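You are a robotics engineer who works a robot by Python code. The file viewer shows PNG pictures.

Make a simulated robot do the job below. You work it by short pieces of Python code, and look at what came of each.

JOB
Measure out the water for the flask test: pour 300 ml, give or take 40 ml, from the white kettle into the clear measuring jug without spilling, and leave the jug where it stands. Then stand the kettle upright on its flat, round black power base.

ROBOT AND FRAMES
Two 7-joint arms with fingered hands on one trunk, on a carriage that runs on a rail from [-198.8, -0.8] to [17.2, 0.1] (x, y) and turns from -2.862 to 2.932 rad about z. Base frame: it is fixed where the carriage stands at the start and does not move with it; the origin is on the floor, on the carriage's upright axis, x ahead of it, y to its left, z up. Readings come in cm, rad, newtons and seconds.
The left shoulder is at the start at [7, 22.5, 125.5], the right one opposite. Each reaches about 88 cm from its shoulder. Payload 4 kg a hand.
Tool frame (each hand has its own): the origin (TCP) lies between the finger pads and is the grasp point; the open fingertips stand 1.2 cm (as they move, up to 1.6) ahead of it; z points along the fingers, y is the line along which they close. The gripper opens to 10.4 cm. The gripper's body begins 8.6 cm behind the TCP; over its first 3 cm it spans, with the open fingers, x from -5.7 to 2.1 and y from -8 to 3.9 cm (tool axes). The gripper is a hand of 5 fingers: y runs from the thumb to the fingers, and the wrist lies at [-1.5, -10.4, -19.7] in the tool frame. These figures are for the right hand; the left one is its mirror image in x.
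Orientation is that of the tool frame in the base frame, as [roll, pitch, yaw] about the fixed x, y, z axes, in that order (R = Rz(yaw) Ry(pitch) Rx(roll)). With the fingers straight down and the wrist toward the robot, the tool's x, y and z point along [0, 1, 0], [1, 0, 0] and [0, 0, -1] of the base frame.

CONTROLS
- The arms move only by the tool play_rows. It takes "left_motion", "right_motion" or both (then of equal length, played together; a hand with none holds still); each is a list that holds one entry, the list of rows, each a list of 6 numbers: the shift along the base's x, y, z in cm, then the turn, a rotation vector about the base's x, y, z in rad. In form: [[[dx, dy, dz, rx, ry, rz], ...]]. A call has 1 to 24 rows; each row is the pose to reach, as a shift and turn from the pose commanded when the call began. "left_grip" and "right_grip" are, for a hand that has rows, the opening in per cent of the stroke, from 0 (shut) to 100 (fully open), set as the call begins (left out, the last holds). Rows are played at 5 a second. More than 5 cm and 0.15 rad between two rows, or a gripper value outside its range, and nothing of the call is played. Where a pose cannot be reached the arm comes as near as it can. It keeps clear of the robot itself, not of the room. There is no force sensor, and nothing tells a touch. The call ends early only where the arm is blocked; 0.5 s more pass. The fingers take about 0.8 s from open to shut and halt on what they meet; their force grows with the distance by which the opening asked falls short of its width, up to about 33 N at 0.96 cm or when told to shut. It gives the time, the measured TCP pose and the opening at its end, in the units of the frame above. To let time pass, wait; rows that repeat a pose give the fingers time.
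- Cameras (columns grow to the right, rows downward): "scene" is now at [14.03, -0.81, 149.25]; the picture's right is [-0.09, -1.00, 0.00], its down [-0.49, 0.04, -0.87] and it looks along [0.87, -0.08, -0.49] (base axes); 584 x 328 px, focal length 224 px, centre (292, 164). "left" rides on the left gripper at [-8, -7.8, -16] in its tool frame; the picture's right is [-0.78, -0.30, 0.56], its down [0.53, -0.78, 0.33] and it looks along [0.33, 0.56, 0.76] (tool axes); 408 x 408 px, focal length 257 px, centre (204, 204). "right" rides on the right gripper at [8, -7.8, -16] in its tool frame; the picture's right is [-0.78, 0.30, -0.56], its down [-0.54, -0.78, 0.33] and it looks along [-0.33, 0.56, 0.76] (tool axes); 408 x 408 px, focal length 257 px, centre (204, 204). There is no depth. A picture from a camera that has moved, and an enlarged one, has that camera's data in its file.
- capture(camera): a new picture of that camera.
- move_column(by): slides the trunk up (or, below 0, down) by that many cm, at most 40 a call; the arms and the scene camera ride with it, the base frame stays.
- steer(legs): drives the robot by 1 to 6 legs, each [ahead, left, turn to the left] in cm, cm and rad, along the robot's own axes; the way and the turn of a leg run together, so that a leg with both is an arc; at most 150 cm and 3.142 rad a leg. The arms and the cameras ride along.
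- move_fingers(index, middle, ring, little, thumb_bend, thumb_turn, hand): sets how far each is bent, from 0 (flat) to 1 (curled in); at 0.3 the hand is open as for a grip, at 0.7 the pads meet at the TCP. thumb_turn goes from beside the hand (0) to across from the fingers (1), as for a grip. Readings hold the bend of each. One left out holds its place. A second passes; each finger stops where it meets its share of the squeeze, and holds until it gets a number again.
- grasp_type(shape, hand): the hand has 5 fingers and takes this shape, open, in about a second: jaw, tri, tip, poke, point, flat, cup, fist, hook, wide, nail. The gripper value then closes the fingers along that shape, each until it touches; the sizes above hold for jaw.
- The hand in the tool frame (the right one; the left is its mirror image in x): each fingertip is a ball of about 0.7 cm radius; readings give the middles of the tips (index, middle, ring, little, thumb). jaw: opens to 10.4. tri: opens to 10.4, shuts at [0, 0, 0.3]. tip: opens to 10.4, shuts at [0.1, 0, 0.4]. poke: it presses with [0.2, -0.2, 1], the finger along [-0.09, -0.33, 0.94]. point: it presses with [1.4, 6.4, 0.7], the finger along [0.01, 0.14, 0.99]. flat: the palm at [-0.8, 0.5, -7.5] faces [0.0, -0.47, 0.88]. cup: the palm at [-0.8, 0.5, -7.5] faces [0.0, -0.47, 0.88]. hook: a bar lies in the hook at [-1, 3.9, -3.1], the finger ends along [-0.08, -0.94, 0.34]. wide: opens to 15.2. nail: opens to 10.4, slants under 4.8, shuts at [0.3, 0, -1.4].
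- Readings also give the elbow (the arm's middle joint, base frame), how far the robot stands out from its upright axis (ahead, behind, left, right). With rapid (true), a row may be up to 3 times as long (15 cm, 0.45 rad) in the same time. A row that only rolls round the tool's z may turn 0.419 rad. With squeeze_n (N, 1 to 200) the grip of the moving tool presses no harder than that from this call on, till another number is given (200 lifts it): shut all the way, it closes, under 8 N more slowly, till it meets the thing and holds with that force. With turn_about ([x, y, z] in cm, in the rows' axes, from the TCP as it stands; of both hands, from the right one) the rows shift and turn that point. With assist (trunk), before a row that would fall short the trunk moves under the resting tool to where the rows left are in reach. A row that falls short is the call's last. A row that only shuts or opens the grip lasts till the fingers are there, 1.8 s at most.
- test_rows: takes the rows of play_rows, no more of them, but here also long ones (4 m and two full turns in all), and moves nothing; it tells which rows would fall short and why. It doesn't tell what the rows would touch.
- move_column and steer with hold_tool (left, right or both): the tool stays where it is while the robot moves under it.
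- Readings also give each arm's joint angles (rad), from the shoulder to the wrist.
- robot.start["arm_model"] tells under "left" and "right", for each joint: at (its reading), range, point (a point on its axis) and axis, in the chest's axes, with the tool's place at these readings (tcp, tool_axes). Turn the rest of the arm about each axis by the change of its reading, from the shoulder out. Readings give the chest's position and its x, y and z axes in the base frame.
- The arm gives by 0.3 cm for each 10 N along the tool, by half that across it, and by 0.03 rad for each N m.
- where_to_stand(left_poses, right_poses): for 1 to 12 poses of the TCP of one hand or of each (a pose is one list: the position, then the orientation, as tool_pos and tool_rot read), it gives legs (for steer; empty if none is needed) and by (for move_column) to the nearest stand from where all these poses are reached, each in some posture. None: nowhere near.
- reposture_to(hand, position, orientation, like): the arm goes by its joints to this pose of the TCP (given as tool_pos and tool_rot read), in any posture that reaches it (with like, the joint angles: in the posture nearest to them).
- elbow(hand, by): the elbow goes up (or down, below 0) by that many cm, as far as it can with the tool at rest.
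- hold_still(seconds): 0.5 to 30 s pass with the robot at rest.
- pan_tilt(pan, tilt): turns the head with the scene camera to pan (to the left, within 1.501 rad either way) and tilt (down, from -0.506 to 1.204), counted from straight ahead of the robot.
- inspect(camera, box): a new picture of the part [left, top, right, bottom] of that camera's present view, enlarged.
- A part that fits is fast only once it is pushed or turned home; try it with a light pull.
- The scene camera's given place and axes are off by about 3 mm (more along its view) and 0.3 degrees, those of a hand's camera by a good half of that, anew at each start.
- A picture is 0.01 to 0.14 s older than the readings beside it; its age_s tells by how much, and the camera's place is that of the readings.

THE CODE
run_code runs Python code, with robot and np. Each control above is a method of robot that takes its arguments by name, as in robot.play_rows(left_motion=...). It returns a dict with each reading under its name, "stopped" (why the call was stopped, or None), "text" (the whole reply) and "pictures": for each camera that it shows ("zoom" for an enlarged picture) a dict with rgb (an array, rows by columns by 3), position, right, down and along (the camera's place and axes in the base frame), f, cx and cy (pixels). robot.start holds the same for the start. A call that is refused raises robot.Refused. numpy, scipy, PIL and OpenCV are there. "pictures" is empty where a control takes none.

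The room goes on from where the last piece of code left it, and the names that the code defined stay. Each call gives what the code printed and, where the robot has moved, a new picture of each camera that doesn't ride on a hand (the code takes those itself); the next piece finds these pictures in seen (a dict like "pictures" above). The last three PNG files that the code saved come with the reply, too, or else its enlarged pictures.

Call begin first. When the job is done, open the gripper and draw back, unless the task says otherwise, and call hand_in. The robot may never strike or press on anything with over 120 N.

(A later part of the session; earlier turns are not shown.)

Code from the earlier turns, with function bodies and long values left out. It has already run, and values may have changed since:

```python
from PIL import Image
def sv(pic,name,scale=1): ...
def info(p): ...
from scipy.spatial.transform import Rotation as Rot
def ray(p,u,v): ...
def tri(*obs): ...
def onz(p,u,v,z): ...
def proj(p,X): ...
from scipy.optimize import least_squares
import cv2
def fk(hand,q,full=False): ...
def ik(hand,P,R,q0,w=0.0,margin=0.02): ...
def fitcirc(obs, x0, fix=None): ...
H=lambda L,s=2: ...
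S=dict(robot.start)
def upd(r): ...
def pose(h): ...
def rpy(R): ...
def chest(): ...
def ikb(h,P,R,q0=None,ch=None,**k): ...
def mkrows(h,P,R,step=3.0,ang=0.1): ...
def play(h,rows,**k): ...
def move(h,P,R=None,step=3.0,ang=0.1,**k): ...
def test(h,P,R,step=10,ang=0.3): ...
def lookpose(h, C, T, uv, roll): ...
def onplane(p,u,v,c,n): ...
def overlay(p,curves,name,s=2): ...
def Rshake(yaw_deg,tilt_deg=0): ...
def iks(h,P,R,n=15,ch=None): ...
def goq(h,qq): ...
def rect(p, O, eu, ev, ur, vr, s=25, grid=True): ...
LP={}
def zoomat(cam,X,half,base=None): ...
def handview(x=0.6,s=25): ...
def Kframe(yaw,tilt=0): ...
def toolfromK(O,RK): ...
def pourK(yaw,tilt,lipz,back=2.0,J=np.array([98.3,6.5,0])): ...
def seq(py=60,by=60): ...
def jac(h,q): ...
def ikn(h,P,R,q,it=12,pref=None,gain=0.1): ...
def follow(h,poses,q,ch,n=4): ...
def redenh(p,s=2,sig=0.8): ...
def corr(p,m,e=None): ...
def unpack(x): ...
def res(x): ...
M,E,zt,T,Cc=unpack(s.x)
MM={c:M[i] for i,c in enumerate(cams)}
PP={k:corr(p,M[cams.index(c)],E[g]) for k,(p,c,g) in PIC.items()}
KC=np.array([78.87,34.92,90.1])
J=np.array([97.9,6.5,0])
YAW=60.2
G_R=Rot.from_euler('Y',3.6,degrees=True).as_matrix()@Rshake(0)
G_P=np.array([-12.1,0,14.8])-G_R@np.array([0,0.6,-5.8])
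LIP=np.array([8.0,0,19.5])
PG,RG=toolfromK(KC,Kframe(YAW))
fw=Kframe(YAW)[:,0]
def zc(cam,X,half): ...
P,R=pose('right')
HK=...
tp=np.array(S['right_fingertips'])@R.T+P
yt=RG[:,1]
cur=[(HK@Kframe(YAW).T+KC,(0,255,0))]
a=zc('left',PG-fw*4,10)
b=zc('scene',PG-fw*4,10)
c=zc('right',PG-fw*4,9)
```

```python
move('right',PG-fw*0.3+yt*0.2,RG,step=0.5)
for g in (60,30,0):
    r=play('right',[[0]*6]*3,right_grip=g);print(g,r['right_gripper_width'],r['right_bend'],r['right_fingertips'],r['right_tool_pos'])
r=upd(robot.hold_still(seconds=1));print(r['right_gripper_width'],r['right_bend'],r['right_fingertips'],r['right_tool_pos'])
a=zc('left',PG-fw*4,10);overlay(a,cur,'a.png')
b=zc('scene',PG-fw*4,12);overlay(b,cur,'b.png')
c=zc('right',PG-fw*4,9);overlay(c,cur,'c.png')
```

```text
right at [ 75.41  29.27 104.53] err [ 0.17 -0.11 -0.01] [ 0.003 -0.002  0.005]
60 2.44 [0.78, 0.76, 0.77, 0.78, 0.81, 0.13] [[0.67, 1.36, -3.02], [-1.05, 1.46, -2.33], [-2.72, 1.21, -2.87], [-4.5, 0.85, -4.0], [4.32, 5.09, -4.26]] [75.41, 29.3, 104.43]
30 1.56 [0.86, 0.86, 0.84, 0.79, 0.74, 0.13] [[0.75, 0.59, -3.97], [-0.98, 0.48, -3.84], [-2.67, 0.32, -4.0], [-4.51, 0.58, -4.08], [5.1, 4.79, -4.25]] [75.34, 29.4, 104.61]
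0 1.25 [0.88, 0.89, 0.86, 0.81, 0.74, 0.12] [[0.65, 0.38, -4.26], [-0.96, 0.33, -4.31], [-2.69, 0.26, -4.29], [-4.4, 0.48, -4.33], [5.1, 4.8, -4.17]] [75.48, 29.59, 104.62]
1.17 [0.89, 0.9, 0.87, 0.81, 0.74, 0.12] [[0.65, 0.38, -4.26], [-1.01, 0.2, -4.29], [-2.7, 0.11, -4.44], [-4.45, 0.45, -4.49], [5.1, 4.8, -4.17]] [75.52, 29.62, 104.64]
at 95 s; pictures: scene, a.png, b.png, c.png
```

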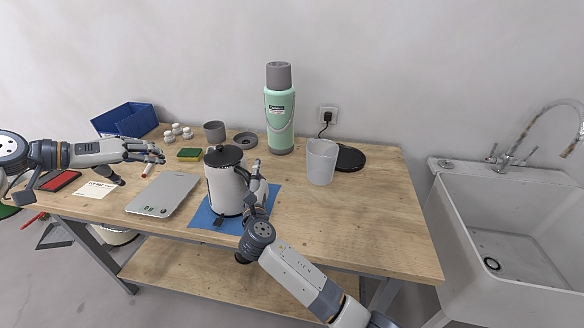

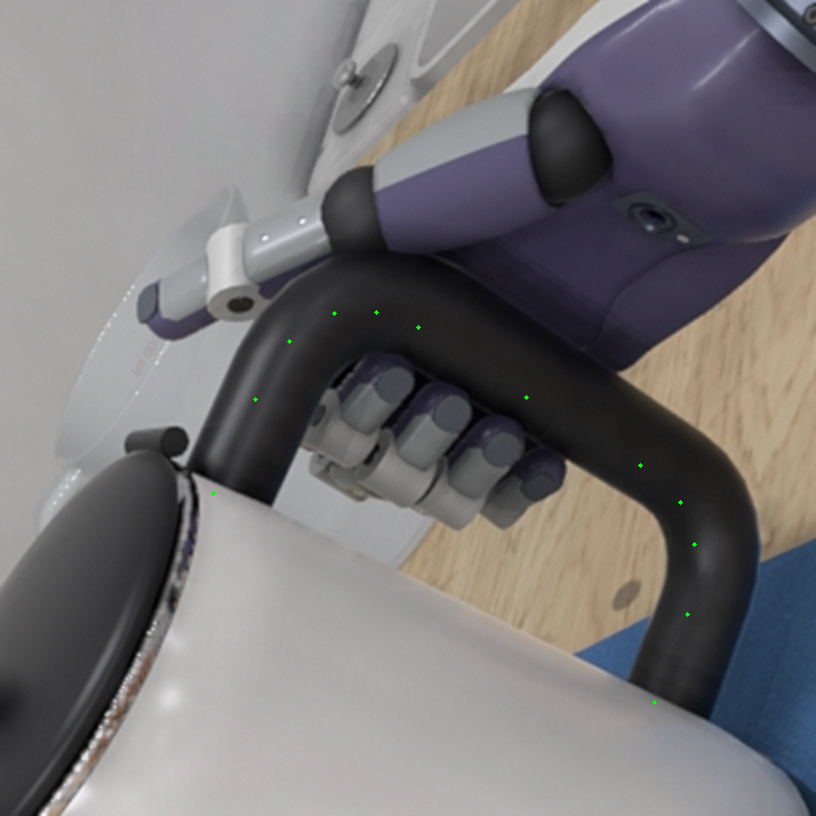

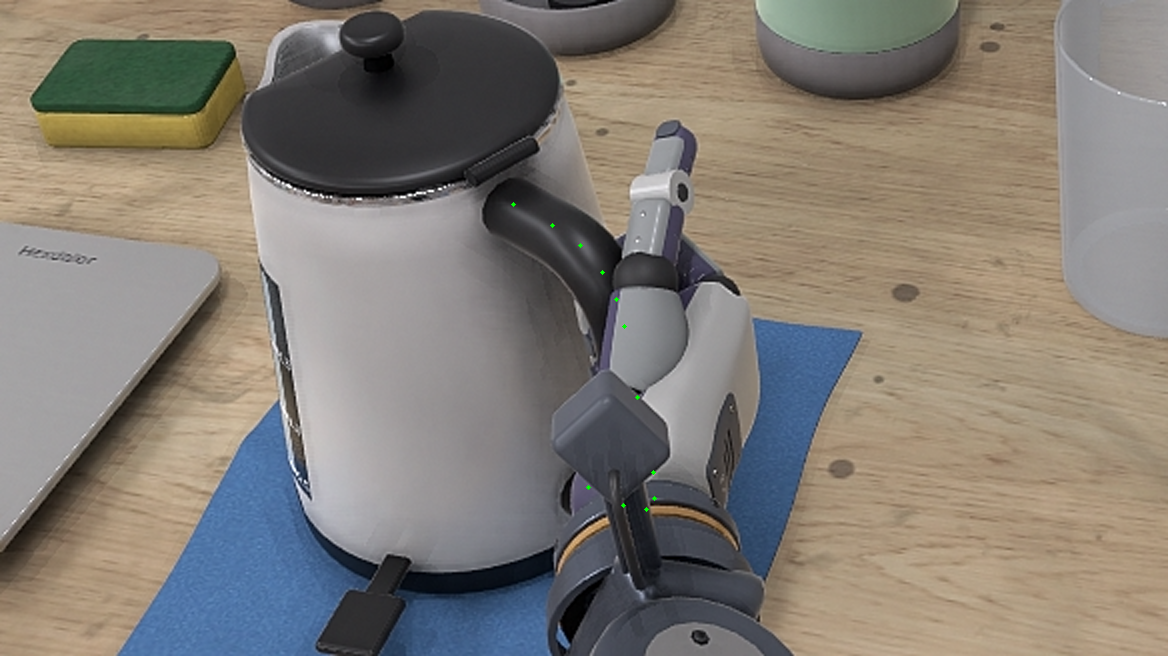

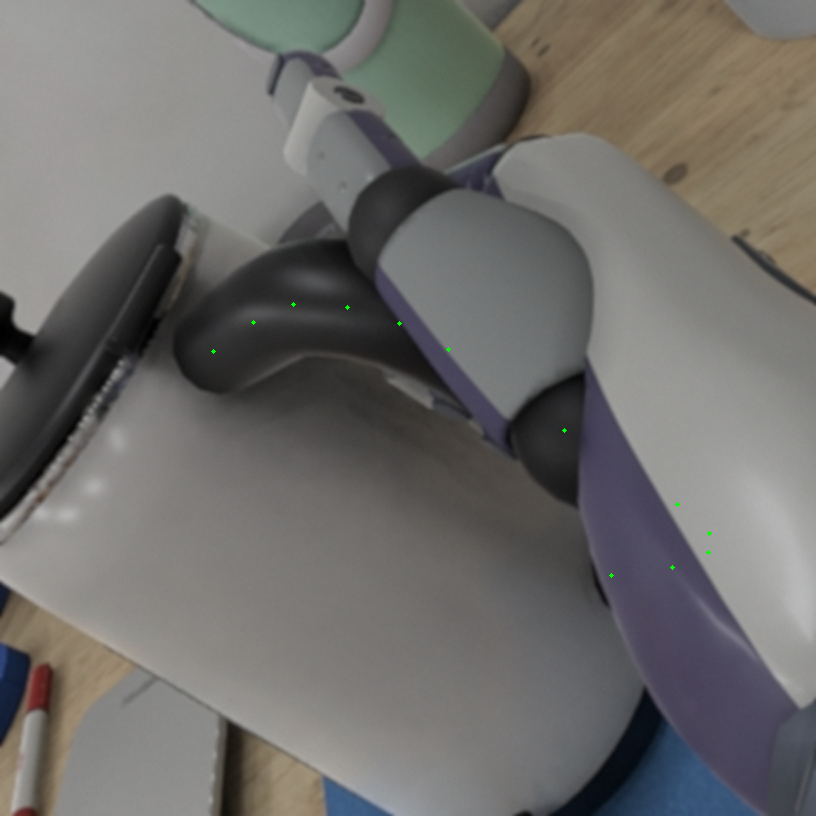

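```python
RK0=Kframe(YAW)
def oncone(p,u,v,C,r0,k,near=True,z0=90.1):
    o,d=ray(p,u,v);a0=o[:2]-C[:2];b0=r0+k*(o[2]-z0);kk=k*d[2]
    t=np.sort(np.roots([d[:2]@d[:2]-kk**2,2*(a0@d[:2]-b0*kk),a0@a0-b0**2]).real)
    return o+d*t[0 if near else 1]
FT={}
for nm,(u,v) in dict(gTR=(322,537),gTL=(272,603),gBR=(630,722),gBL=(566,790)).items():
    FT[nm]=RK0.T@(oncone(PP['zl3'],u/2,v/2,KC,8.22,-0.1)-KC)
FT['knob']=RK0.T@(T['knob']-KC);FT['sw1']=RK0.T@(T['sw1']-KC)
X,er=tri((PP['z2'],538/2,587/2),(PP['zl'],607/2,684/2),(PP['l2'],778/2,314/2),(PP['zk2'],468/2,606/2));FT['sw2']=RK0.T@(X-KC);print(er)
X,er=tri((PP['z2'],575/2,184/2),(PP['zl'],354/2,249/2),(PP['zl3'],221/2,203/2),(PP['zk2'],551/2,191/2));FT['hL']=RK0.T@(X-KC);print(er)
X,er=tri((PP['z2'],625/2,156/2),(PP['zl'],366/2,163/2),(PP['zk2'],606/2,162/2));FT['hR']=RK0.T@(X-KC);print(er)
FT['lip']=LIP
for k in FT:print(k,np.round(FT[k],2))
th=np.radians(np.arange(0,360,10))
def circ(r,h,c=(0,0)):return np.c_[c[0]+r*np.cos(th),c[1]+r*np.sin(th),h+0*th]
def kcur(O,RK):
    W=lambda X:np.atleast_2d(X)@RK.T+O
    return [(W(HK),(0,255,0)),(W(circ(5.9,19.86)),(0,255,255)),(W(circ(8.0,0.65)),(0,255,255)),(W(np.array(list(FT.values()))),(255,0,0))]
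ref_r=robot.capture(camera='right')['pictures']['right']
P0,R0=pose('right')
r=play('right',[[0,0,0.4*(i+1),0,0,0] for i in range(5)]);r=upd(robot.hold_still(seconds=1))
print(r['right_gripper_width'],r['right_bend'],r['right_fingertips'],r['right_tool_pos'])
P1,R1=pose('right');print(P1-P0,Rot.from_matrix(R1@R0.T).as_rotvec())
a=zc('left',KC+[-1,-3,11],17);overlay(a,kcur(KC,RK0),'a.png')
b=zc('scene',KC+[-1,-3,11],16);overlay(b,kcur(KC,RK0),'b.png')
now=robot.capture(camera='right')['pictures']['right']
Image.fromarray(np.hstack([ref_r['rgb'],now['rgb']])).resize((1632,816),Image.LANCZOS).save('c.png')
```

```text
[0.01, 0.08, 0.17, 0.22]
[0.04, 0.03, 0.01, 0.07]
[0.03, 0.03, 0.06]
gTR [ 0.2   6.75 14.64]
gTL [ 2.35  6.34 14.63]
gBR [0.21 7.85 3.69]
gBL [2.8  7.34 3.65]
knob [ 1.22  0.1  22.43]
sw1 [-5.33 11.27  2.47]
sw2 [-7.28 10.06  2.3 ]
hL [-6.12  1.38 20.02]
hR [-6.15 -1.44 19.96]
lip [ 8.   0.  19.5]
0.62 [0.91, 0.93, 0.92, 0.88, 0.74, 0.11] [[0.72, 0.17, -4.53], [-1.07, -0.13, -4.87], [-2.78, -0.31, -5.15], [-4.39, -0.15, -5.27], [5.27, 4.66, -4.24]] [75.44, 29.21, 106.62]
[-0.08 -0.41  1.98] [ 0.00235301 -0.00457232 -0.00394068]
at 97 s; pictures: scene, a.png, b.png, c.png
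```

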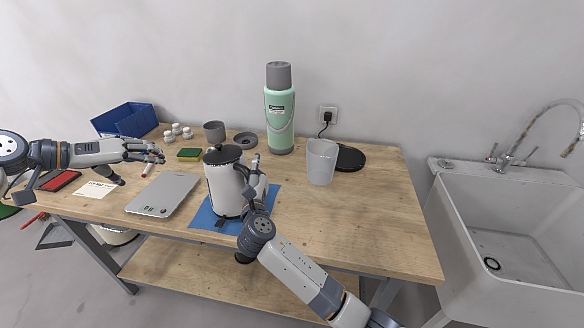

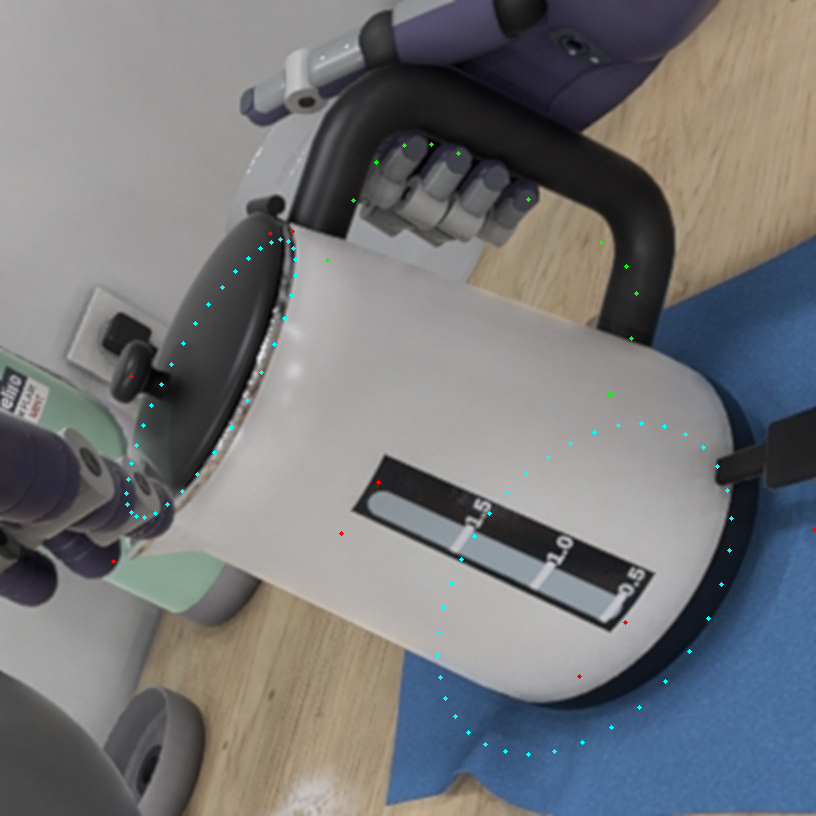

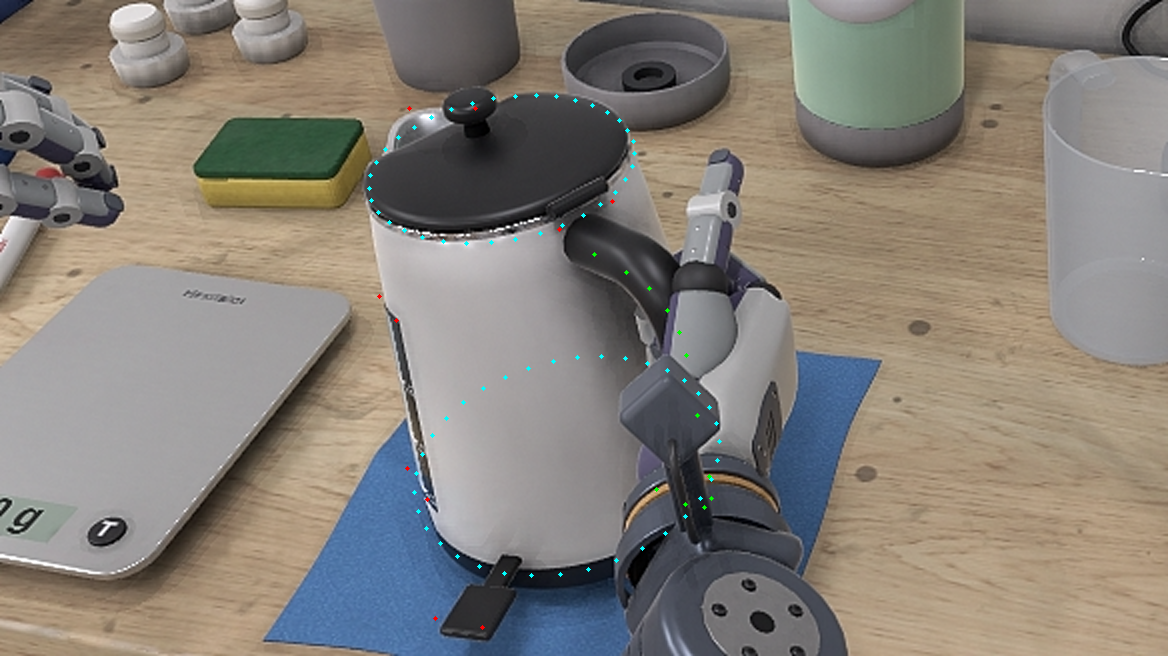

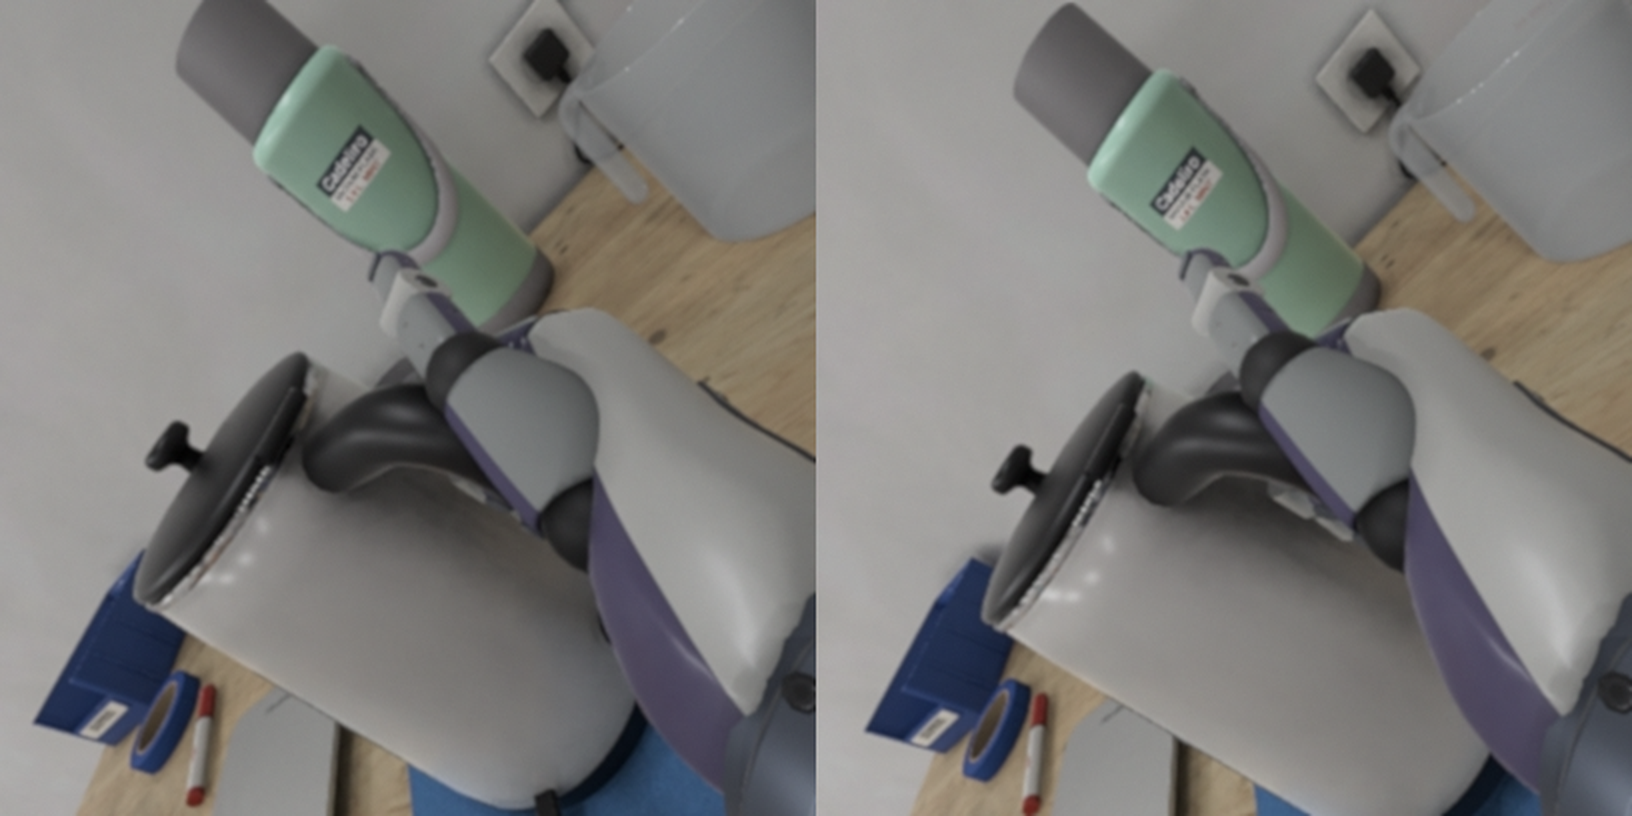

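```python
def pnp(obs,O,RK,s=2):
    def f(x):
        Rn=Rot.from_rotvec(x[3:]).as_matrix()@RK;e=[]
        for p,d in obs:
            for k,(u,v) in d.items():
                X=Rn@FT[k]+x[:3];dist=(X-p['position'])@p['along']
                e+=list((proj(p,X)[0]-[u/s,v/s])*dist/p['f'])
        return e
    r=least_squares(f,np.r_[O,0,0,0]);Rn=Rot.from_rotvec(r.x[3:]).as_matrix()@RK
    print('O',np.round(r.x[:3],2),'yaw,pitch,roll',np.round(Rot.from_matrix(Rn).as_euler('ZYX',degrees=True),1),'maxres',np.round(np.abs(r.fun).max(),2),'lowest',np.round((circ(7.9,0)@Rn.T+r.x[:3])[:,2].min(),2))
    return r.x[:3],Rn
O,RK=pnp([(a,dict(gTR=(386,455),gTL=(351,510),gBR=(656,573),gBL=(611,632),knob=(128,371),hL=(275,205))),(b,dict(knob=(470,101),sw1=(441,629),sw2=(489,634),hL=(550,211),hR=(605,183)))],KC,RK0)
P,R=pose('right');print(np.round((HK@RK.T+O-P)@R,2))
```

```text
O [77.13 33.11 90.73] yaw,pitch,roll [59.8  6.1  0.8] maxres 0.23 lowest 89.88
[[  2.52  -0.25  -0.12]
 [  2.94  -0.27  -2.44]
 [  3.    -0.28  -3.99]
 [  2.43  -0.3   -5.14]
 [  1.56  -0.32  -5.78]
 [  0.45  -0.35  -6.15]
 [ -3.02  -0.42  -6.57]
 [ -6.77  -0.49  -7.14]
 [ -8.38  -0.52  -7.11]
 [ -9.48  -0.54  -6.56]
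 [-10.54  -0.55  -5.08]
 [-11.32  -0.54  -2.8 ]]
at 97 s; pictures: none, as the robot has not moved
```

```python
lf=RK0[:,1]
def rotabout(h,C,w,shift=(0,0,0),n=6,**k):
    P,R=pose(h);rows=[]
    for i in range(1,n+1):
        Ri=Rot.from_rotvec(np.array(w)*i/n);rows.append(np.r_[C+Ri.apply(P-C)-P+np.array(shift)*i/n,np.array(w)*i/n])
    return play(h,rows,**k)
def st(r): print('t',r['time'],'w',r['right_gripper_width'],r['right_bend'],r['right_fingertips'][:4],r['right_tool_pos'])
P0,R0=pose('right');TK=(R0.T@(O-P0),R0.T@RK)
def kpose():
    P,R=pose('right');return P+R@TK[0],R@TK[1]
rotabout('right',P0+R0@np.array([0,0,-6]),-lf*np.radians(7),(0,0,0.6),n=8);r=upd(robot.hold_still(seconds=1));st(r)
P1,R1=pose('right');print(P1-P0,np.degrees(Rot.from_matrix(R1@R0.T).as_rotvec()@RK0))
def look2(half=17):
    global a,b
    O,RK=kpose();C=O+RK@np.array([-2,0,11])
    a=zc('left',C,half);overlay(a,kcur(O,RK),'a.png')
    b=zc('scene',C,half);overlay(b,kcur(O,RK),'b.png')
look2()
```

```text
t 100.2 w 0.49 [0.91, 0.94, 0.93, 0.91, 0.74, 0.12] [[0.66, 0.13, -4.52], [-0.97, -0.18, -4.88], [-2.71, -0.42, -5.31], [-4.37, -0.06, -5.68]] [75.42, 29.37, 107.45]
[-0.02  0.16  0.83] [ 0.36810826 -4.42283538  0.07288484]
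at 100 s; pictures: scene, a.png, b.png
```

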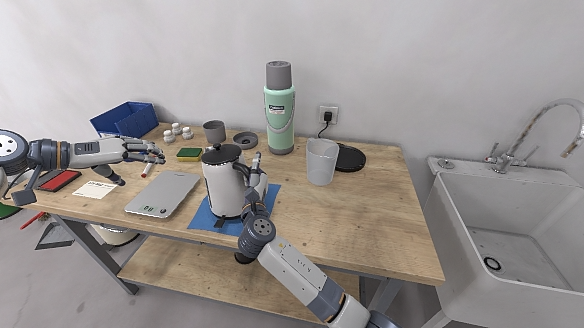

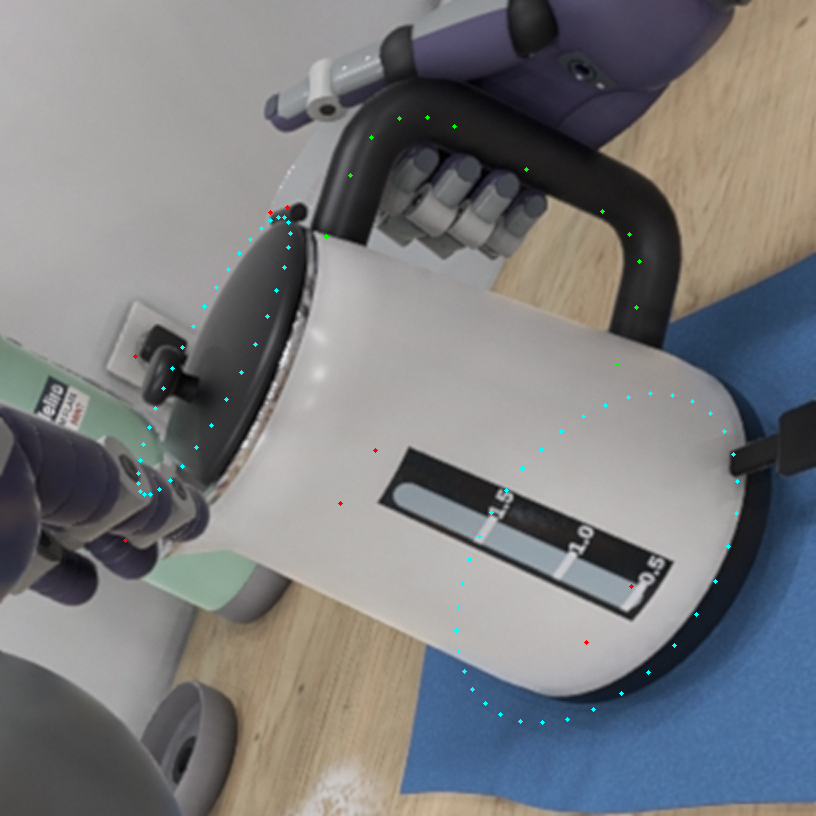

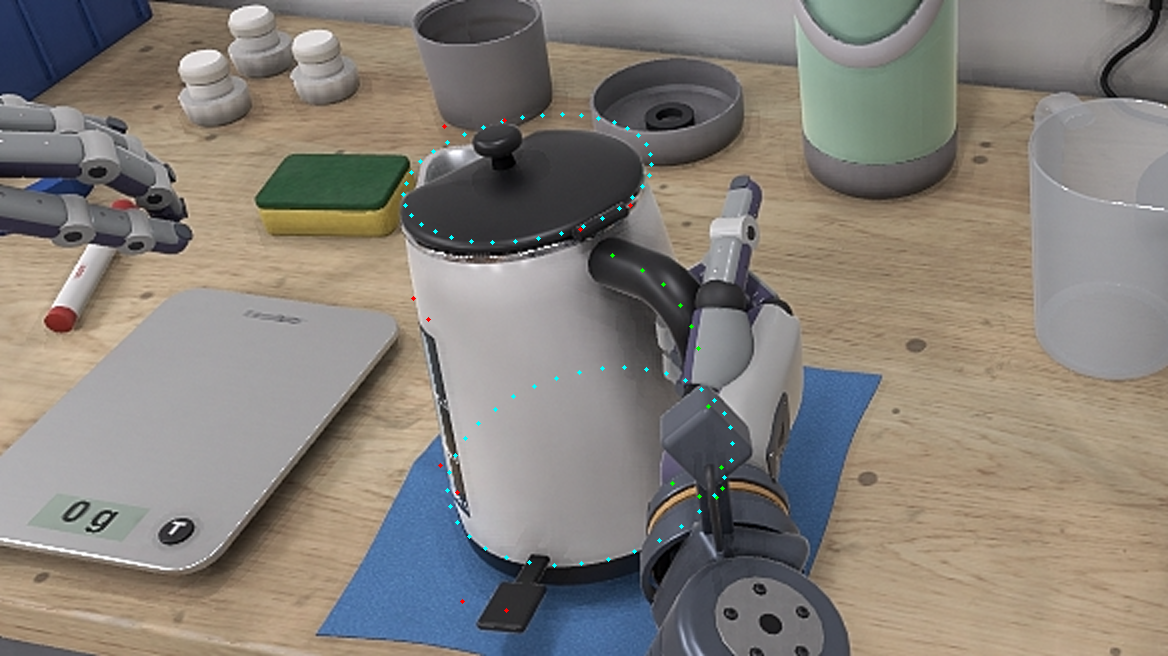

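```python
O,RK=pnp([(a,dict(gTR=(410,447),gTL=(378,502),gBR=(674,563),gBL=(633,620),knob=(159,374),hL=(298,212))),(b,dict(knob=(497,138),sw1=(478,622),sw2=(526,627),hL=(574,232),hR=(627,205)))],*kpose())
P,R=pose('right');TK=(R.T@(O-P),R.T@RK);print(np.round((HK@RK.T+O-P)@R,2))
def rcap():return robot.capture(camera='right')['pictures']['right']['rgb']
def slip(im0,im1):
    out=[]
    for (x,y,w) in((88,223,20),(133,218,22),(85,290,20),(170,225,20)):
        t=cv2.cvtColor(im0[y-w:y+w,x-w:x+w].astype('uint8'),cv2.COLOR_RGB2GRAY);g=cv2.cvtColor(im1.astype('uint8'),cv2.COLOR_RGB2GRAY)
        t=np.minimum(t,110);g=np.minimum(g,110)
        m=cv2.matchTemplate(cv2.resize(g[y-w-25:y+w+25,x-w-25:x+w+25],None,fx=3,fy=3),cv2.resize(t,None,fx=3,fy=3),cv2.TM_CCOEFF_NORMED);_,v,_,lc=cv2.minMaxLoc(m)
        out.append((round(lc[0]/3-25,1),round(lc[1]/3-25,1),round(v,2)))
    return out
i0=rcap()
r=play('right',[[0,0,0.3*(i+1),0,0,0] for i in range(4)]);i1=rcap();print(slip(i0,i1))
r=upd(robot.hold_still(seconds=6));st(r);i2=rcap();print(slip(i1,i2))
look2()
Image.fromarray(np.hstack([i0,i2])).resize((1632,816),Image.LANCZOS).save('c.png')
```

```text
O [76.6  33.14 91.27] yaw,pitch,roll [61.8  6.5  1.1] maxres 0.23 lowest 90.37
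[[  2.26  -0.4   -0.18]
 [  2.87  -0.34  -2.46]
 [  3.06  -0.3   -4.  ]
 [  2.59  -0.28  -5.19]
 [  1.77  -0.28  -5.91]
 [  0.7   -0.29  -6.37]
 [ -2.73  -0.34  -7.07]
 [ -6.42  -0.39  -7.95]
 [ -8.02  -0.42  -8.05]
 [ -9.17  -0.45  -7.6 ]
 [-10.35  -0.5   -6.21]
 [-11.31  -0.57  -4.01]]
[(0.0, 0.3, 1.0), (-0.3, 0.3, 1.0), (-4.3, 13.7, 0.85), (0.0, 0.3, 0.99)]
t 107.7 w 0.49 [0.91, 0.94, 0.93, 0.91, 0.74, 0.12] [[0.66, 0.13, -4.52], [-0.97, -0.18, -4.88], [-2.71, -0.42, -5.31], [-4.37, -0.06, -5.68]] [75.51, 29.31, 108.82]
[(0.0, 0.3, 1.0), (0.3, 0.0, 1.0), (-0.3, 1.3, 0.91), (0.0, 0.0, 1.0)]
at 108 s; pictures: scene, a.png, b.png, c.png
```

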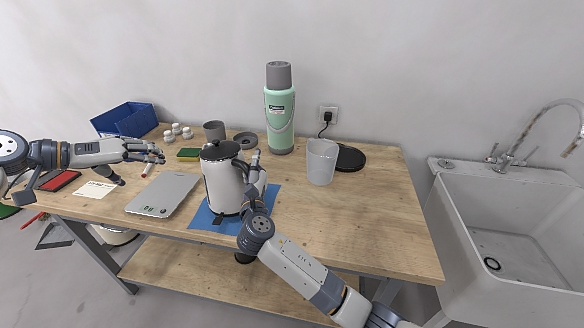

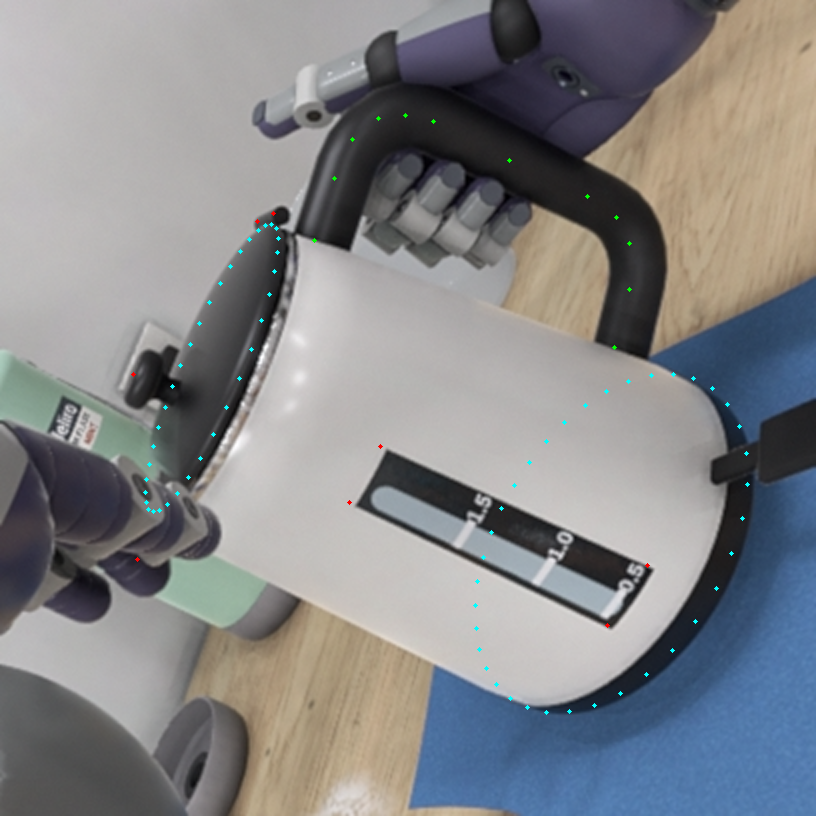

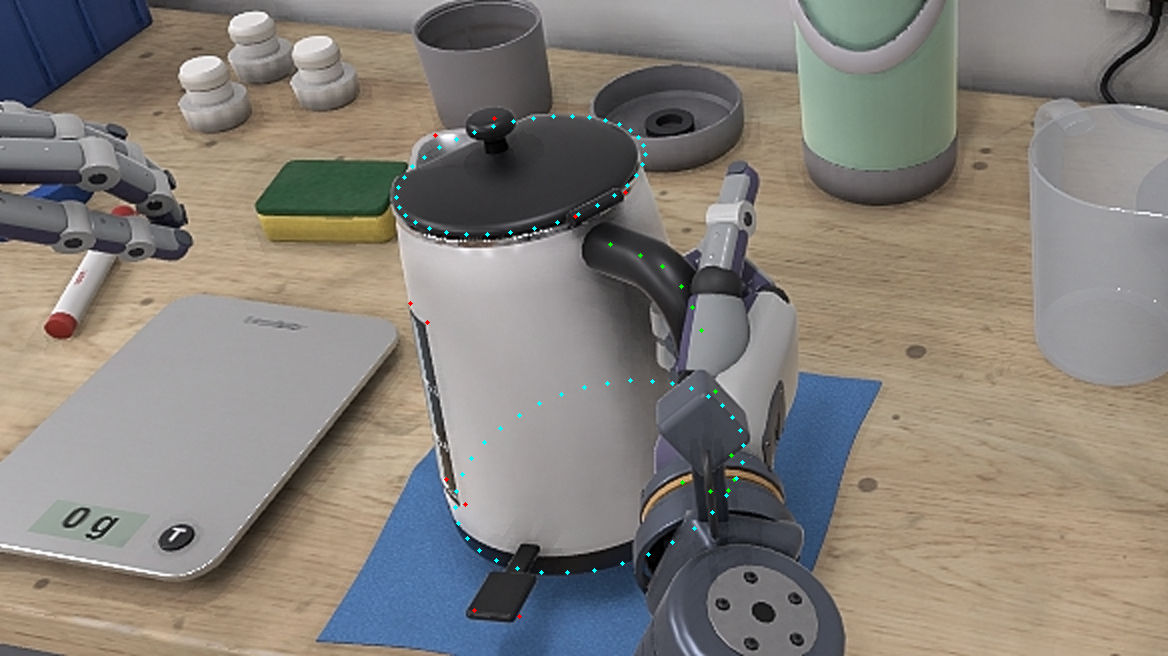

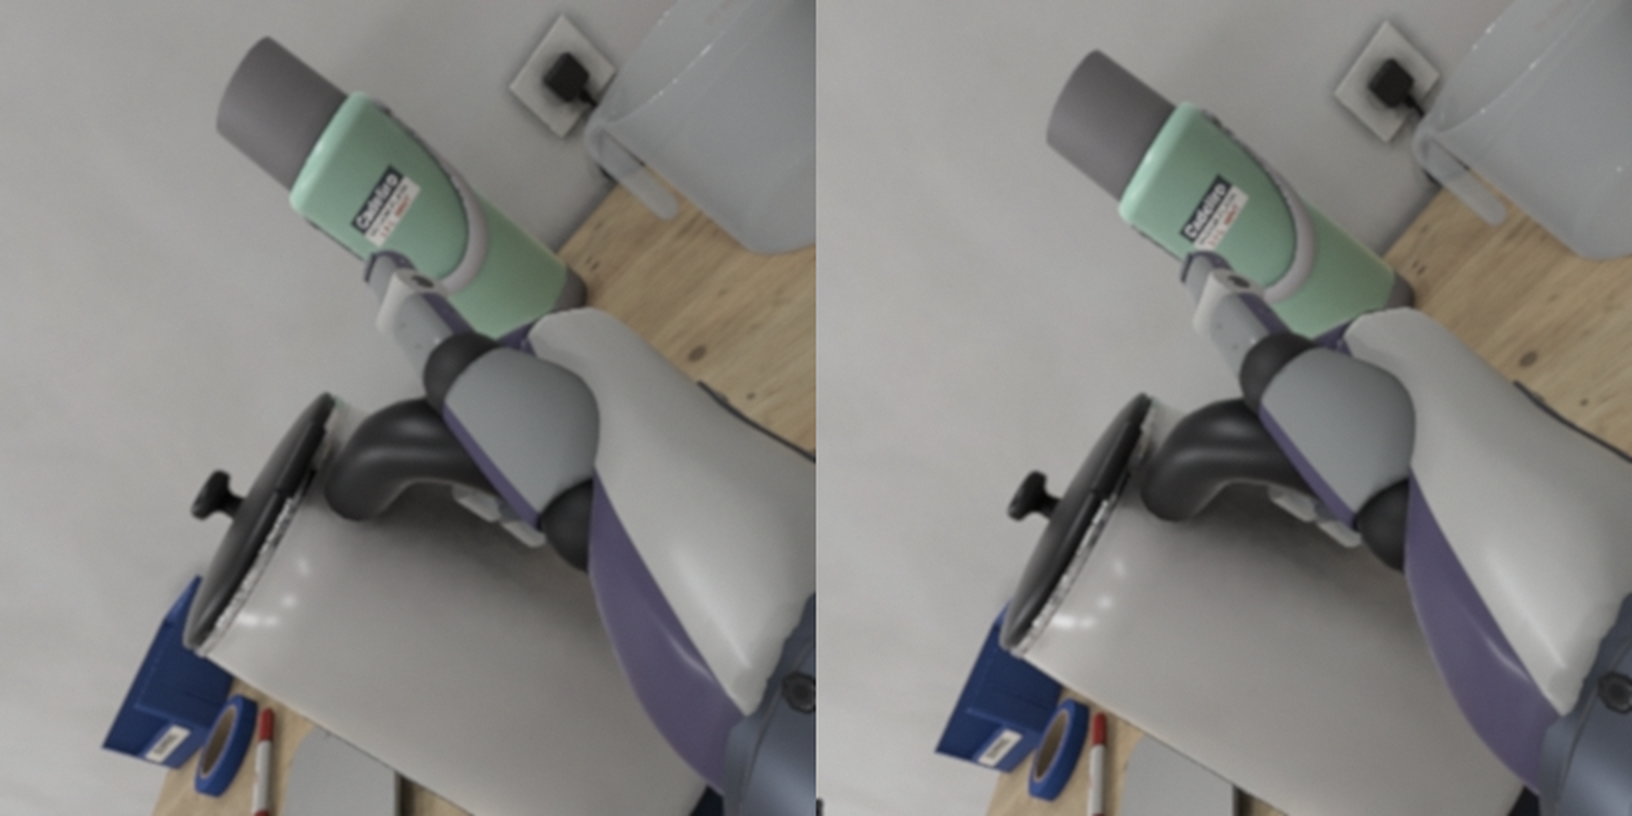

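```python
O,RK=pnp([(a,dict(gTR=(388,449),gTL=(355,505),gBR=(655,569),gBL=(612,628),knob=(140,378),hL=(282,215))),(b,dict(knob=(490,122),sw1=(467,612),sw2=(515,616),hL=(571,221),hR=(623,193)))],*kpose())
P,R=pose('right');TK=(R.T@(O-P),R.T@RK)
def toolfromK(O,RK):
    R=RK@TK[1].T;return np.array(O,float)-R@TK[0],R
JS,er=tri((PP['zl5'],660/2,615/2),(PP['zr2'],222/2,570/2),(PP['zb'],530/2,318/2),(PP['zr'],320/2,472/2));print('jug spout',JS,er,np.degrees(np.arctan2(JS[1]-J[1],JS[0]-J[0])),np.hypot(JS[1]-J[1],JS[0]-J[0]))
aj=np.arctan2(JS[1]-J[1],JS[0]-J[0]);t_=np.radians(np.arange(0,360,4));dl=np.abs((t_-aj+np.pi)%(2*np.pi)-np.pi)
rr=6.0+1.6*np.clip(1-dl/0.6,0,1);JR=np.c_[J[0]+rr*np.cos(t_),J[1]+rr*np.sin(t_),104.7+0*t_]
hs=np.arange(0,19.6,0.5);t2=np.radians(np.arange(-180,180,5));Hh,Tt=np.meshgrid(hs,t2)
Rr=np.minimum(8.1,8.3-0.1*Hh)+1.7*np.clip((Hh-16.6)/2.9,0,1)*np.clip(1.2-np.abs(Tt)/0.6,0,1)
KS=np.c_[(Rr*np.cos(Tt)).ravel(),(Rr*np.sin(Tt)).ravel(),Hh.ravel()]
from scipy.spatial import cKDTree
KT=cKDTree(KS)
def clear(O,RK):
    X=(JR-O)@RK;d=KT.query(X)[0];ins=(np.hypot(X[:,0],X[:,1])<8.3-0.1*X[:,2])&(X[:,2]>0)&(X[:,2]<19.5)
    return np.where(ins,-d,d).min()
PY=68;BACK=1.3
def pk(t,z,back=None): return pourK(PY,t,z,BACK if back is None else back,J)
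LZ={}
for t in range(20,101,5):
    z=120
    while clear(*pk(t,z-0.1))>1.5 and z>107:z-=0.1
    LZ[t]=z;O,RK=pk(t,z);print(t,round(z,1),np.round(O,1),'lowest',round((KS@RK.T+O)[:,2].min(),1),np.round(toolfromK(O,RK)[0],1))
lz=lambda t:np.interp(t,list(LZ),list(LZ.values()))
L=[kpose(),([76,28,97],Kframe(62,3)),([78,8,98],Kframe(PY,3)),([86,-10,99],Kframe(PY,3)),pk(12,117,5)]+[pk(t,lz(t)) for t in(25,40,55,70,85,95,70,40,25)]+[pk(10,117,6),([100,-14,99],Kframe(65)),([112,-3,99],Kframe(65)),([112,-3,91.5],Kframe(65))]
for o in follow('right',[toolfromK(*k) for k in L],np.array(S['right_joint angles']),chest()): print(round(o[1],1),np.round(o[0],2),np.round(o[2][3]),np.round(o[2][5]))
```

```text
O [76.55 33.53 92.54] yaw,pitch,roll [62.1  5.5  1.6] maxres 0.22 lowest 91.76
jug spout [ 91.94   2.35 104.7 ] [0.18, 0.25, 0.14, 0.25] -145.15016869727998 7.262513339058325
20 120 [ 92.1  -7.9 104.4] lowest 101.6 [ 92.7  -8.1 121.2]
25 118.7 [ 91.6  -9.1 104.4] lowest 101.0 [ 92.7  -7.9 121.2]
30 115.6 [ 91.2 -10.2 102.7] lowest 98.7 [ 92.8  -7.7 119.3]
35 113.4 [ 90.8 -11.2 102. ] lowest 97.4 [ 93.   -7.3 118.3]
40 111.9 [ 90.4 -12.  102.1] lowest 96.9 [ 93.2  -6.9 117.9]
45 110.7 [ 90.1 -12.7 102.6] lowest 96.8 [ 93.4  -6.4 117.8]
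50 109.7 [ 89.9 -13.3 103.3] lowest 97.1 [ 93.6  -5.7 117.9]
55 108.8 [ 89.7 -13.8 104.2] lowest 97.5 [ 93.9  -5.  118. ]
60 108.1 [ 89.6 -14.1 105.3] lowest 98.3 [ 94.2  -4.3 118.2]
65 107.5 [ 89.5 -14.2 106.5] lowest 99.2 [ 94.6  -3.4 118.4]
70 107.0 [ 89.5 -14.2 107.8] lowest 100.2 [ 94.9  -2.5 118.7]
75 106.9 [ 89.6 -14.1 109.6] lowest 101.8 [ 95.3  -1.5 119.2]
80 106.9 [ 89.7 -13.8 111.4] lowest 103.4 [ 95.7  -0.5 119.8]
85 106.9 [ 89.9 -13.4 113.2] lowest 105.1 [ 96.2   0.6 120.3]
90 106.9 [ 90.1 -12.8 114.9] lowest 106.8 [ 96.6   1.7 120.6]
95 106.9 [ 90.4 -12.1 116.6] lowest 106.9 [ 97.1   2.8 120.9]
100 106.9 [ 90.7 -11.2 118.2] lowest 106.9 [ 97.5   3.9 121.1]
0.0 [ 0.37 -0.13 -0.63  1.61 -1.   -0.71  2.58] [41. -8. 95.] [ 57.  17. 106.]
0.0 [ 0.28 -0.07 -0.56  1.87 -0.85 -0.71  2.38] [ 40. -11.  94.] [ 56.  12. 109.]
0.0 [ 0.08  0.46 -0.19  2.19 -0.12 -0.54  2.19] [ 40. -31.  96.] [ 59. -10. 110.]
0.0 [-0.09  0.94  0.12  1.93  0.46 -0.13  2.11] [ 40. -44. 106.] [ 67. -28. 111.]
0.0 [ 0.32  1.01 -0.21  1.76  0.65 -0.29  1.93] [ 48. -43. 109.] [ 74. -26. 116.]
0.0 [ 0.68  1.01 -0.38  1.76  0.78 -0.68  1.75] [ 53. -40. 113.] [ 75. -22. 125.]
0.0 [ 0.82  0.97 -0.5   1.72  0.78 -0.91  1.6 ] [ 55. -39. 114.] [ 76. -19. 127.]
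0.0 [ 1.05  0.87 -0.64  1.63  0.76 -1.2   1.47] [ 58. -35. 116.] [ 78. -15. 131.]
0.0 [ 1.29  0.73 -0.82  1.45  0.73 -1.43  1.35] [ 62. -30. 120.] [ 81.  -9. 135.]
0.0 [ 1.52  0.54 -1.03  1.16  0.73 -1.57  1.21] [ 64. -23. 125.] [ 84.  -1. 139.]
0.0 [ 1.65  0.37 -1.18  0.87  0.75 -1.59  1.1 ] [ 64. -17. 129.] [ 86.   4. 140.]
0.0 [ 1.42  0.8  -1.05  1.45  0.85 -1.34  1.44] [ 62. -32. 123.] [ 81.  -9. 135.]
0.0 [ 1.05  1.12 -0.87  1.72  0.82 -0.77  1.79] [ 55. -41. 119.] [ 76. -19. 127.]
0.0 [ 0.87  1.16 -0.7   1.76  0.73 -0.55  1.98] [ 53. -43. 118.] [ 75. -22. 125.]
0.0 [ 0.29  1.06 -0.24  1.75  0.47 -0.2   2.16] [ 47. -44. 110.] [ 74. -26. 114.]
0.0 [ 0.51  1.06 -0.48  1.35  0.71  0.17  2.07] [ 50. -42. 112.] [ 80. -32. 110.]
0.0 [ 1.15  0.67 -1.11  0.64  0.66  0.33  2.21] [ 61. -28. 115.] [ 92. -21. 110.]
0.0 [ 1.16  0.44 -1.26  0.14  0.64  0.64  2.35] [ 62. -20. 114.] [ 92. -21. 103.]
at 108 s; pictures: none, as the robot has not moved
```

```python
def krows(O1,RK1,step=1.5,ang=0.035,nmin=2,pivot=None,ease=True):
    O0,RK_0=kpose();P0,R0=pose('right');pv=np.zeros(3) if pivot is None else pivot
    A0=O0+RK_0@pv;A1=np.array(O1,float)+RK1@pv;w=Rot.from_matrix(RK1@RK_0.T).as_rotvec()
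    n=max(nmin,int(np.ceil((1.5 if ease else 1)*max(np.linalg.norm(A1-A0)/step,np.linalg.norm(w)/ang))));n=min(n,24)
    rows=[];ks=[]
    for i in range(1,n+1):
        t=i/n;t=(1-np.cos(np.pi*t))/2 if ease else t
        Rk=Rot.from_rotvec(w*t).as_matrix()@RK_0;Ok=A0+(A1-A0)*t-Rk@pv
        P,R=toolfromK(Ok,Rk);rows.append(np.r_[P-P0,w*t]);ks.append((Ok,Rk))
    return rows,ks
def krep():
    O,RK=kpose();print('t',S['time'],'O',np.round(O,2),'ypr',np.round(Rot.from_matrix(RK).as_euler('ZYX',degrees=True),1),'lip',np.round(O+RK@LIP,2),'clr',round(clear(O,RK),1),'w',S['right_gripper_width'],'q',np.round(S['right_joint angles'],2))
def kmove(O1,RK1,minclr=0.8,**k):
    rows,ks=krows(O1,RK1,**k)
    c=min(clear(*x) for x in ks)
    assert c>minclr,('clearance',c)
    tr=robot.test_rows(right_motion=[[[float(x) for x in r] for r in rows]])['text']
    assert tr.startswith('every row'),tr
    r=play('right',rows);krep();return r
i0=rcap()
kmove([77,33,97],Kframe(62,3))
kmove([77,14,98],Kframe(64,3))
kmove([79,-5,99],Kframe(PY,3))
kmove([87,-12,100],Kframe(PY,5))
print(slip(i0,rcap()),S['right_elbow'])
for Cp in([66,24,106.],[68,22,108.]):
    for roll in np.arange(0,2.1,0.5):
        P,R=lookpose('left',np.array(Cp),[96,2,103],(290,120),roll)
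        q,e,ea=ikb('left',P,R)
        print(Cp,roll,np.round(P,1),np.round(R[:,2],2),np.round(q,2),round(e,2),round(ea,3),np.round(chest()[1]@fk('left',q,True)[2][[3,5]].T+chest()[0][:,None]).T.tolist())
```

```text
t 109.8 O [76.8  32.88 97.25] ypr [62.1  3.  -0.1] lip [ 80.99  40.84 116.31] clr 20.2 w 0.41 q [ 0.52  0.01 -0.79  1.7  -0.89 -0.9   2.66]
t 114.2 O [77.16 13.92 97.87] ypr [63.9  3.  -0.1] lip [ 81.09  22.01 116.93] clr 8.4 w 0.43 q [ 0.27  0.5  -0.55  2.16 -0.57 -0.79  2.61]
t 119.2 O [78.94 -4.84 99.13] ypr [67.9  2.5  0. ] lip [ 82.28   3.35 118.26] clr 6.7 w 0.43 q [-0.22  0.87  0.11  2.2  -0.14 -0.3   2.63]
t 122.6 O [ 87.07 -12.02  99.89] ypr [67.9  5.5  0.2] lip [ 90.83  -2.94 118.54] clr 6.4 w 0.43 q [-0.09  1.1   0.07  1.9   0.06 -0.12  2.63]
[(-25.0, -14.0, 0.73), (-0.3, 4.3, 1.0), (-1.0, 6.3, 0.95), (0.0, 3.3, 0.96)] [41.3, -46.62, 110.33]
[66, 24, 106.0] 0.0 [81.5 18.6 95.4] [ 0.37 -0.7  -0.61] [ 0.73  0.24 -0.77  1.15  1.72 -0.46 -0.46] 0.0 0.0 [[34.0, 38.0, 102.0], [66.0, 33.0, 101.0]]
[66, 24, 106.0] 0.5 [84.  21.6 98.8] [ 0.55 -0.45 -0.71] [ 0.8   0.26 -0.77  1.18  1.65 -0.44 -0.82] 0.0 0.0 [[35.0, 39.0, 104.0], [67.0, 34.0, 105.0]]
[66, 24, 106.0] 1.0 [ 85.3  22.8 103.7] [ 0.74 -0.19 -0.65] [ 0.84  0.28 -0.76  1.27  1.48 -0.42 -1.09] 0.0 0.0 [[36.0, 40.0, 105.0], [67.0, 34.0, 110.0]]
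[66, 24, 106.0] 1.5 [ 85.2  21.9 108.8] [ 0.9  -0.   -0.44] [ 0.88  0.32 -0.83  1.41  1.28 -0.36 -1.29] 0.0 0.0 [[36.0, 41.0, 106.0], [66.0, 31.0, 113.0]]
[66, 24, 106.0] 2.0 [ 83.6  19.1 112.9] [ 0.99  0.08 -0.14] [ 0.78  0.24 -0.71  1.55  1.05 -0.46 -1.66] 0.0 0.0 [[35.0, 39.0, 103.0], [63.0, 28.0, 115.0]]
[68, 22, 108.0] 0.0 [83.  17.2 96.4] [ 0.35 -0.67 -0.66] [ 0.79  0.21 -0.81  1.14  1.51 -0.46 -0.22] 0.0 0.0 [[36.0, 38.0, 103.0], [67.0, 32.0, 104.0]]
[68, 22, 108.0] 0.5 [85.6 20.1 99.8] [ 0.52 -0.41 -0.75] [ 0.89  0.24 -0.85  1.14  1.48 -0.43 -0.6 ] 0.0 0.0 [[37.0, 39.0, 106.0], [69.0, 33.0, 108.0]]
[68, 22, 108.0] 1.0 [ 87.2  21.1 104.7] [ 0.71 -0.16 -0.69] [ 0.97  0.27 -0.91  1.21  1.37 -0.38 -0.87] 0.0 0.0 [[38.0, 40.0, 108.0], [69.0, 32.0, 112.0]]
[68, 22, 108.0] 1.5 [ 87.3  20.  109.7] [ 0.87  0.02 -0.49] [ 0.96  0.24 -0.85  1.33  1.13 -0.42 -1.14] 0.0 0.0 [[39.0, 40.0, 108.0], [68.0, 29.0, 116.0]]
[68, 22, 108.0] 2.0 [ 86.   17.1 113.8] [ 0.98  0.09 -0.19] [ 0.87  0.16 -0.73  1.47  0.94 -0.52 -1.55] 0.0 0.0 [[38.0, 37.0, 105.0], [66.0, 26.0, 118.0]]
at 123 s; pictures: scene
```

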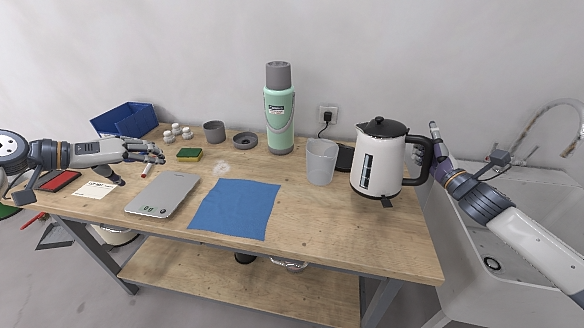

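```python
P,R=lookpose('left',np.array([66,23,109.]),[96,2,103],(270,140),1.0);print(P)
print(test('left',P,R));move('left',P,R);print(S['left_elbow'])
look2()
sv(LP['left'],'c.png',2)
```

```text
[ 84.98005181  20.59721229 105.14977343]
every row is in reach
left fingertips at the last pose, as now bent (base frame): [[87.2, 16.3, 108.3], [88.4, 17.5, 108.8], [89.1, 18.8, 109.8], [88.6, 20.4, 111.5], [82.2, 24.4, 101.4]]
left at [ 84.75  20.75 105.02] err [-0.23  0.15 -0.13] [ 0.008  0.007 -0.002]
[37.34, 39.74, 106.06]
at 126 s; pictures: scene, a.png, b.png, c.png
```

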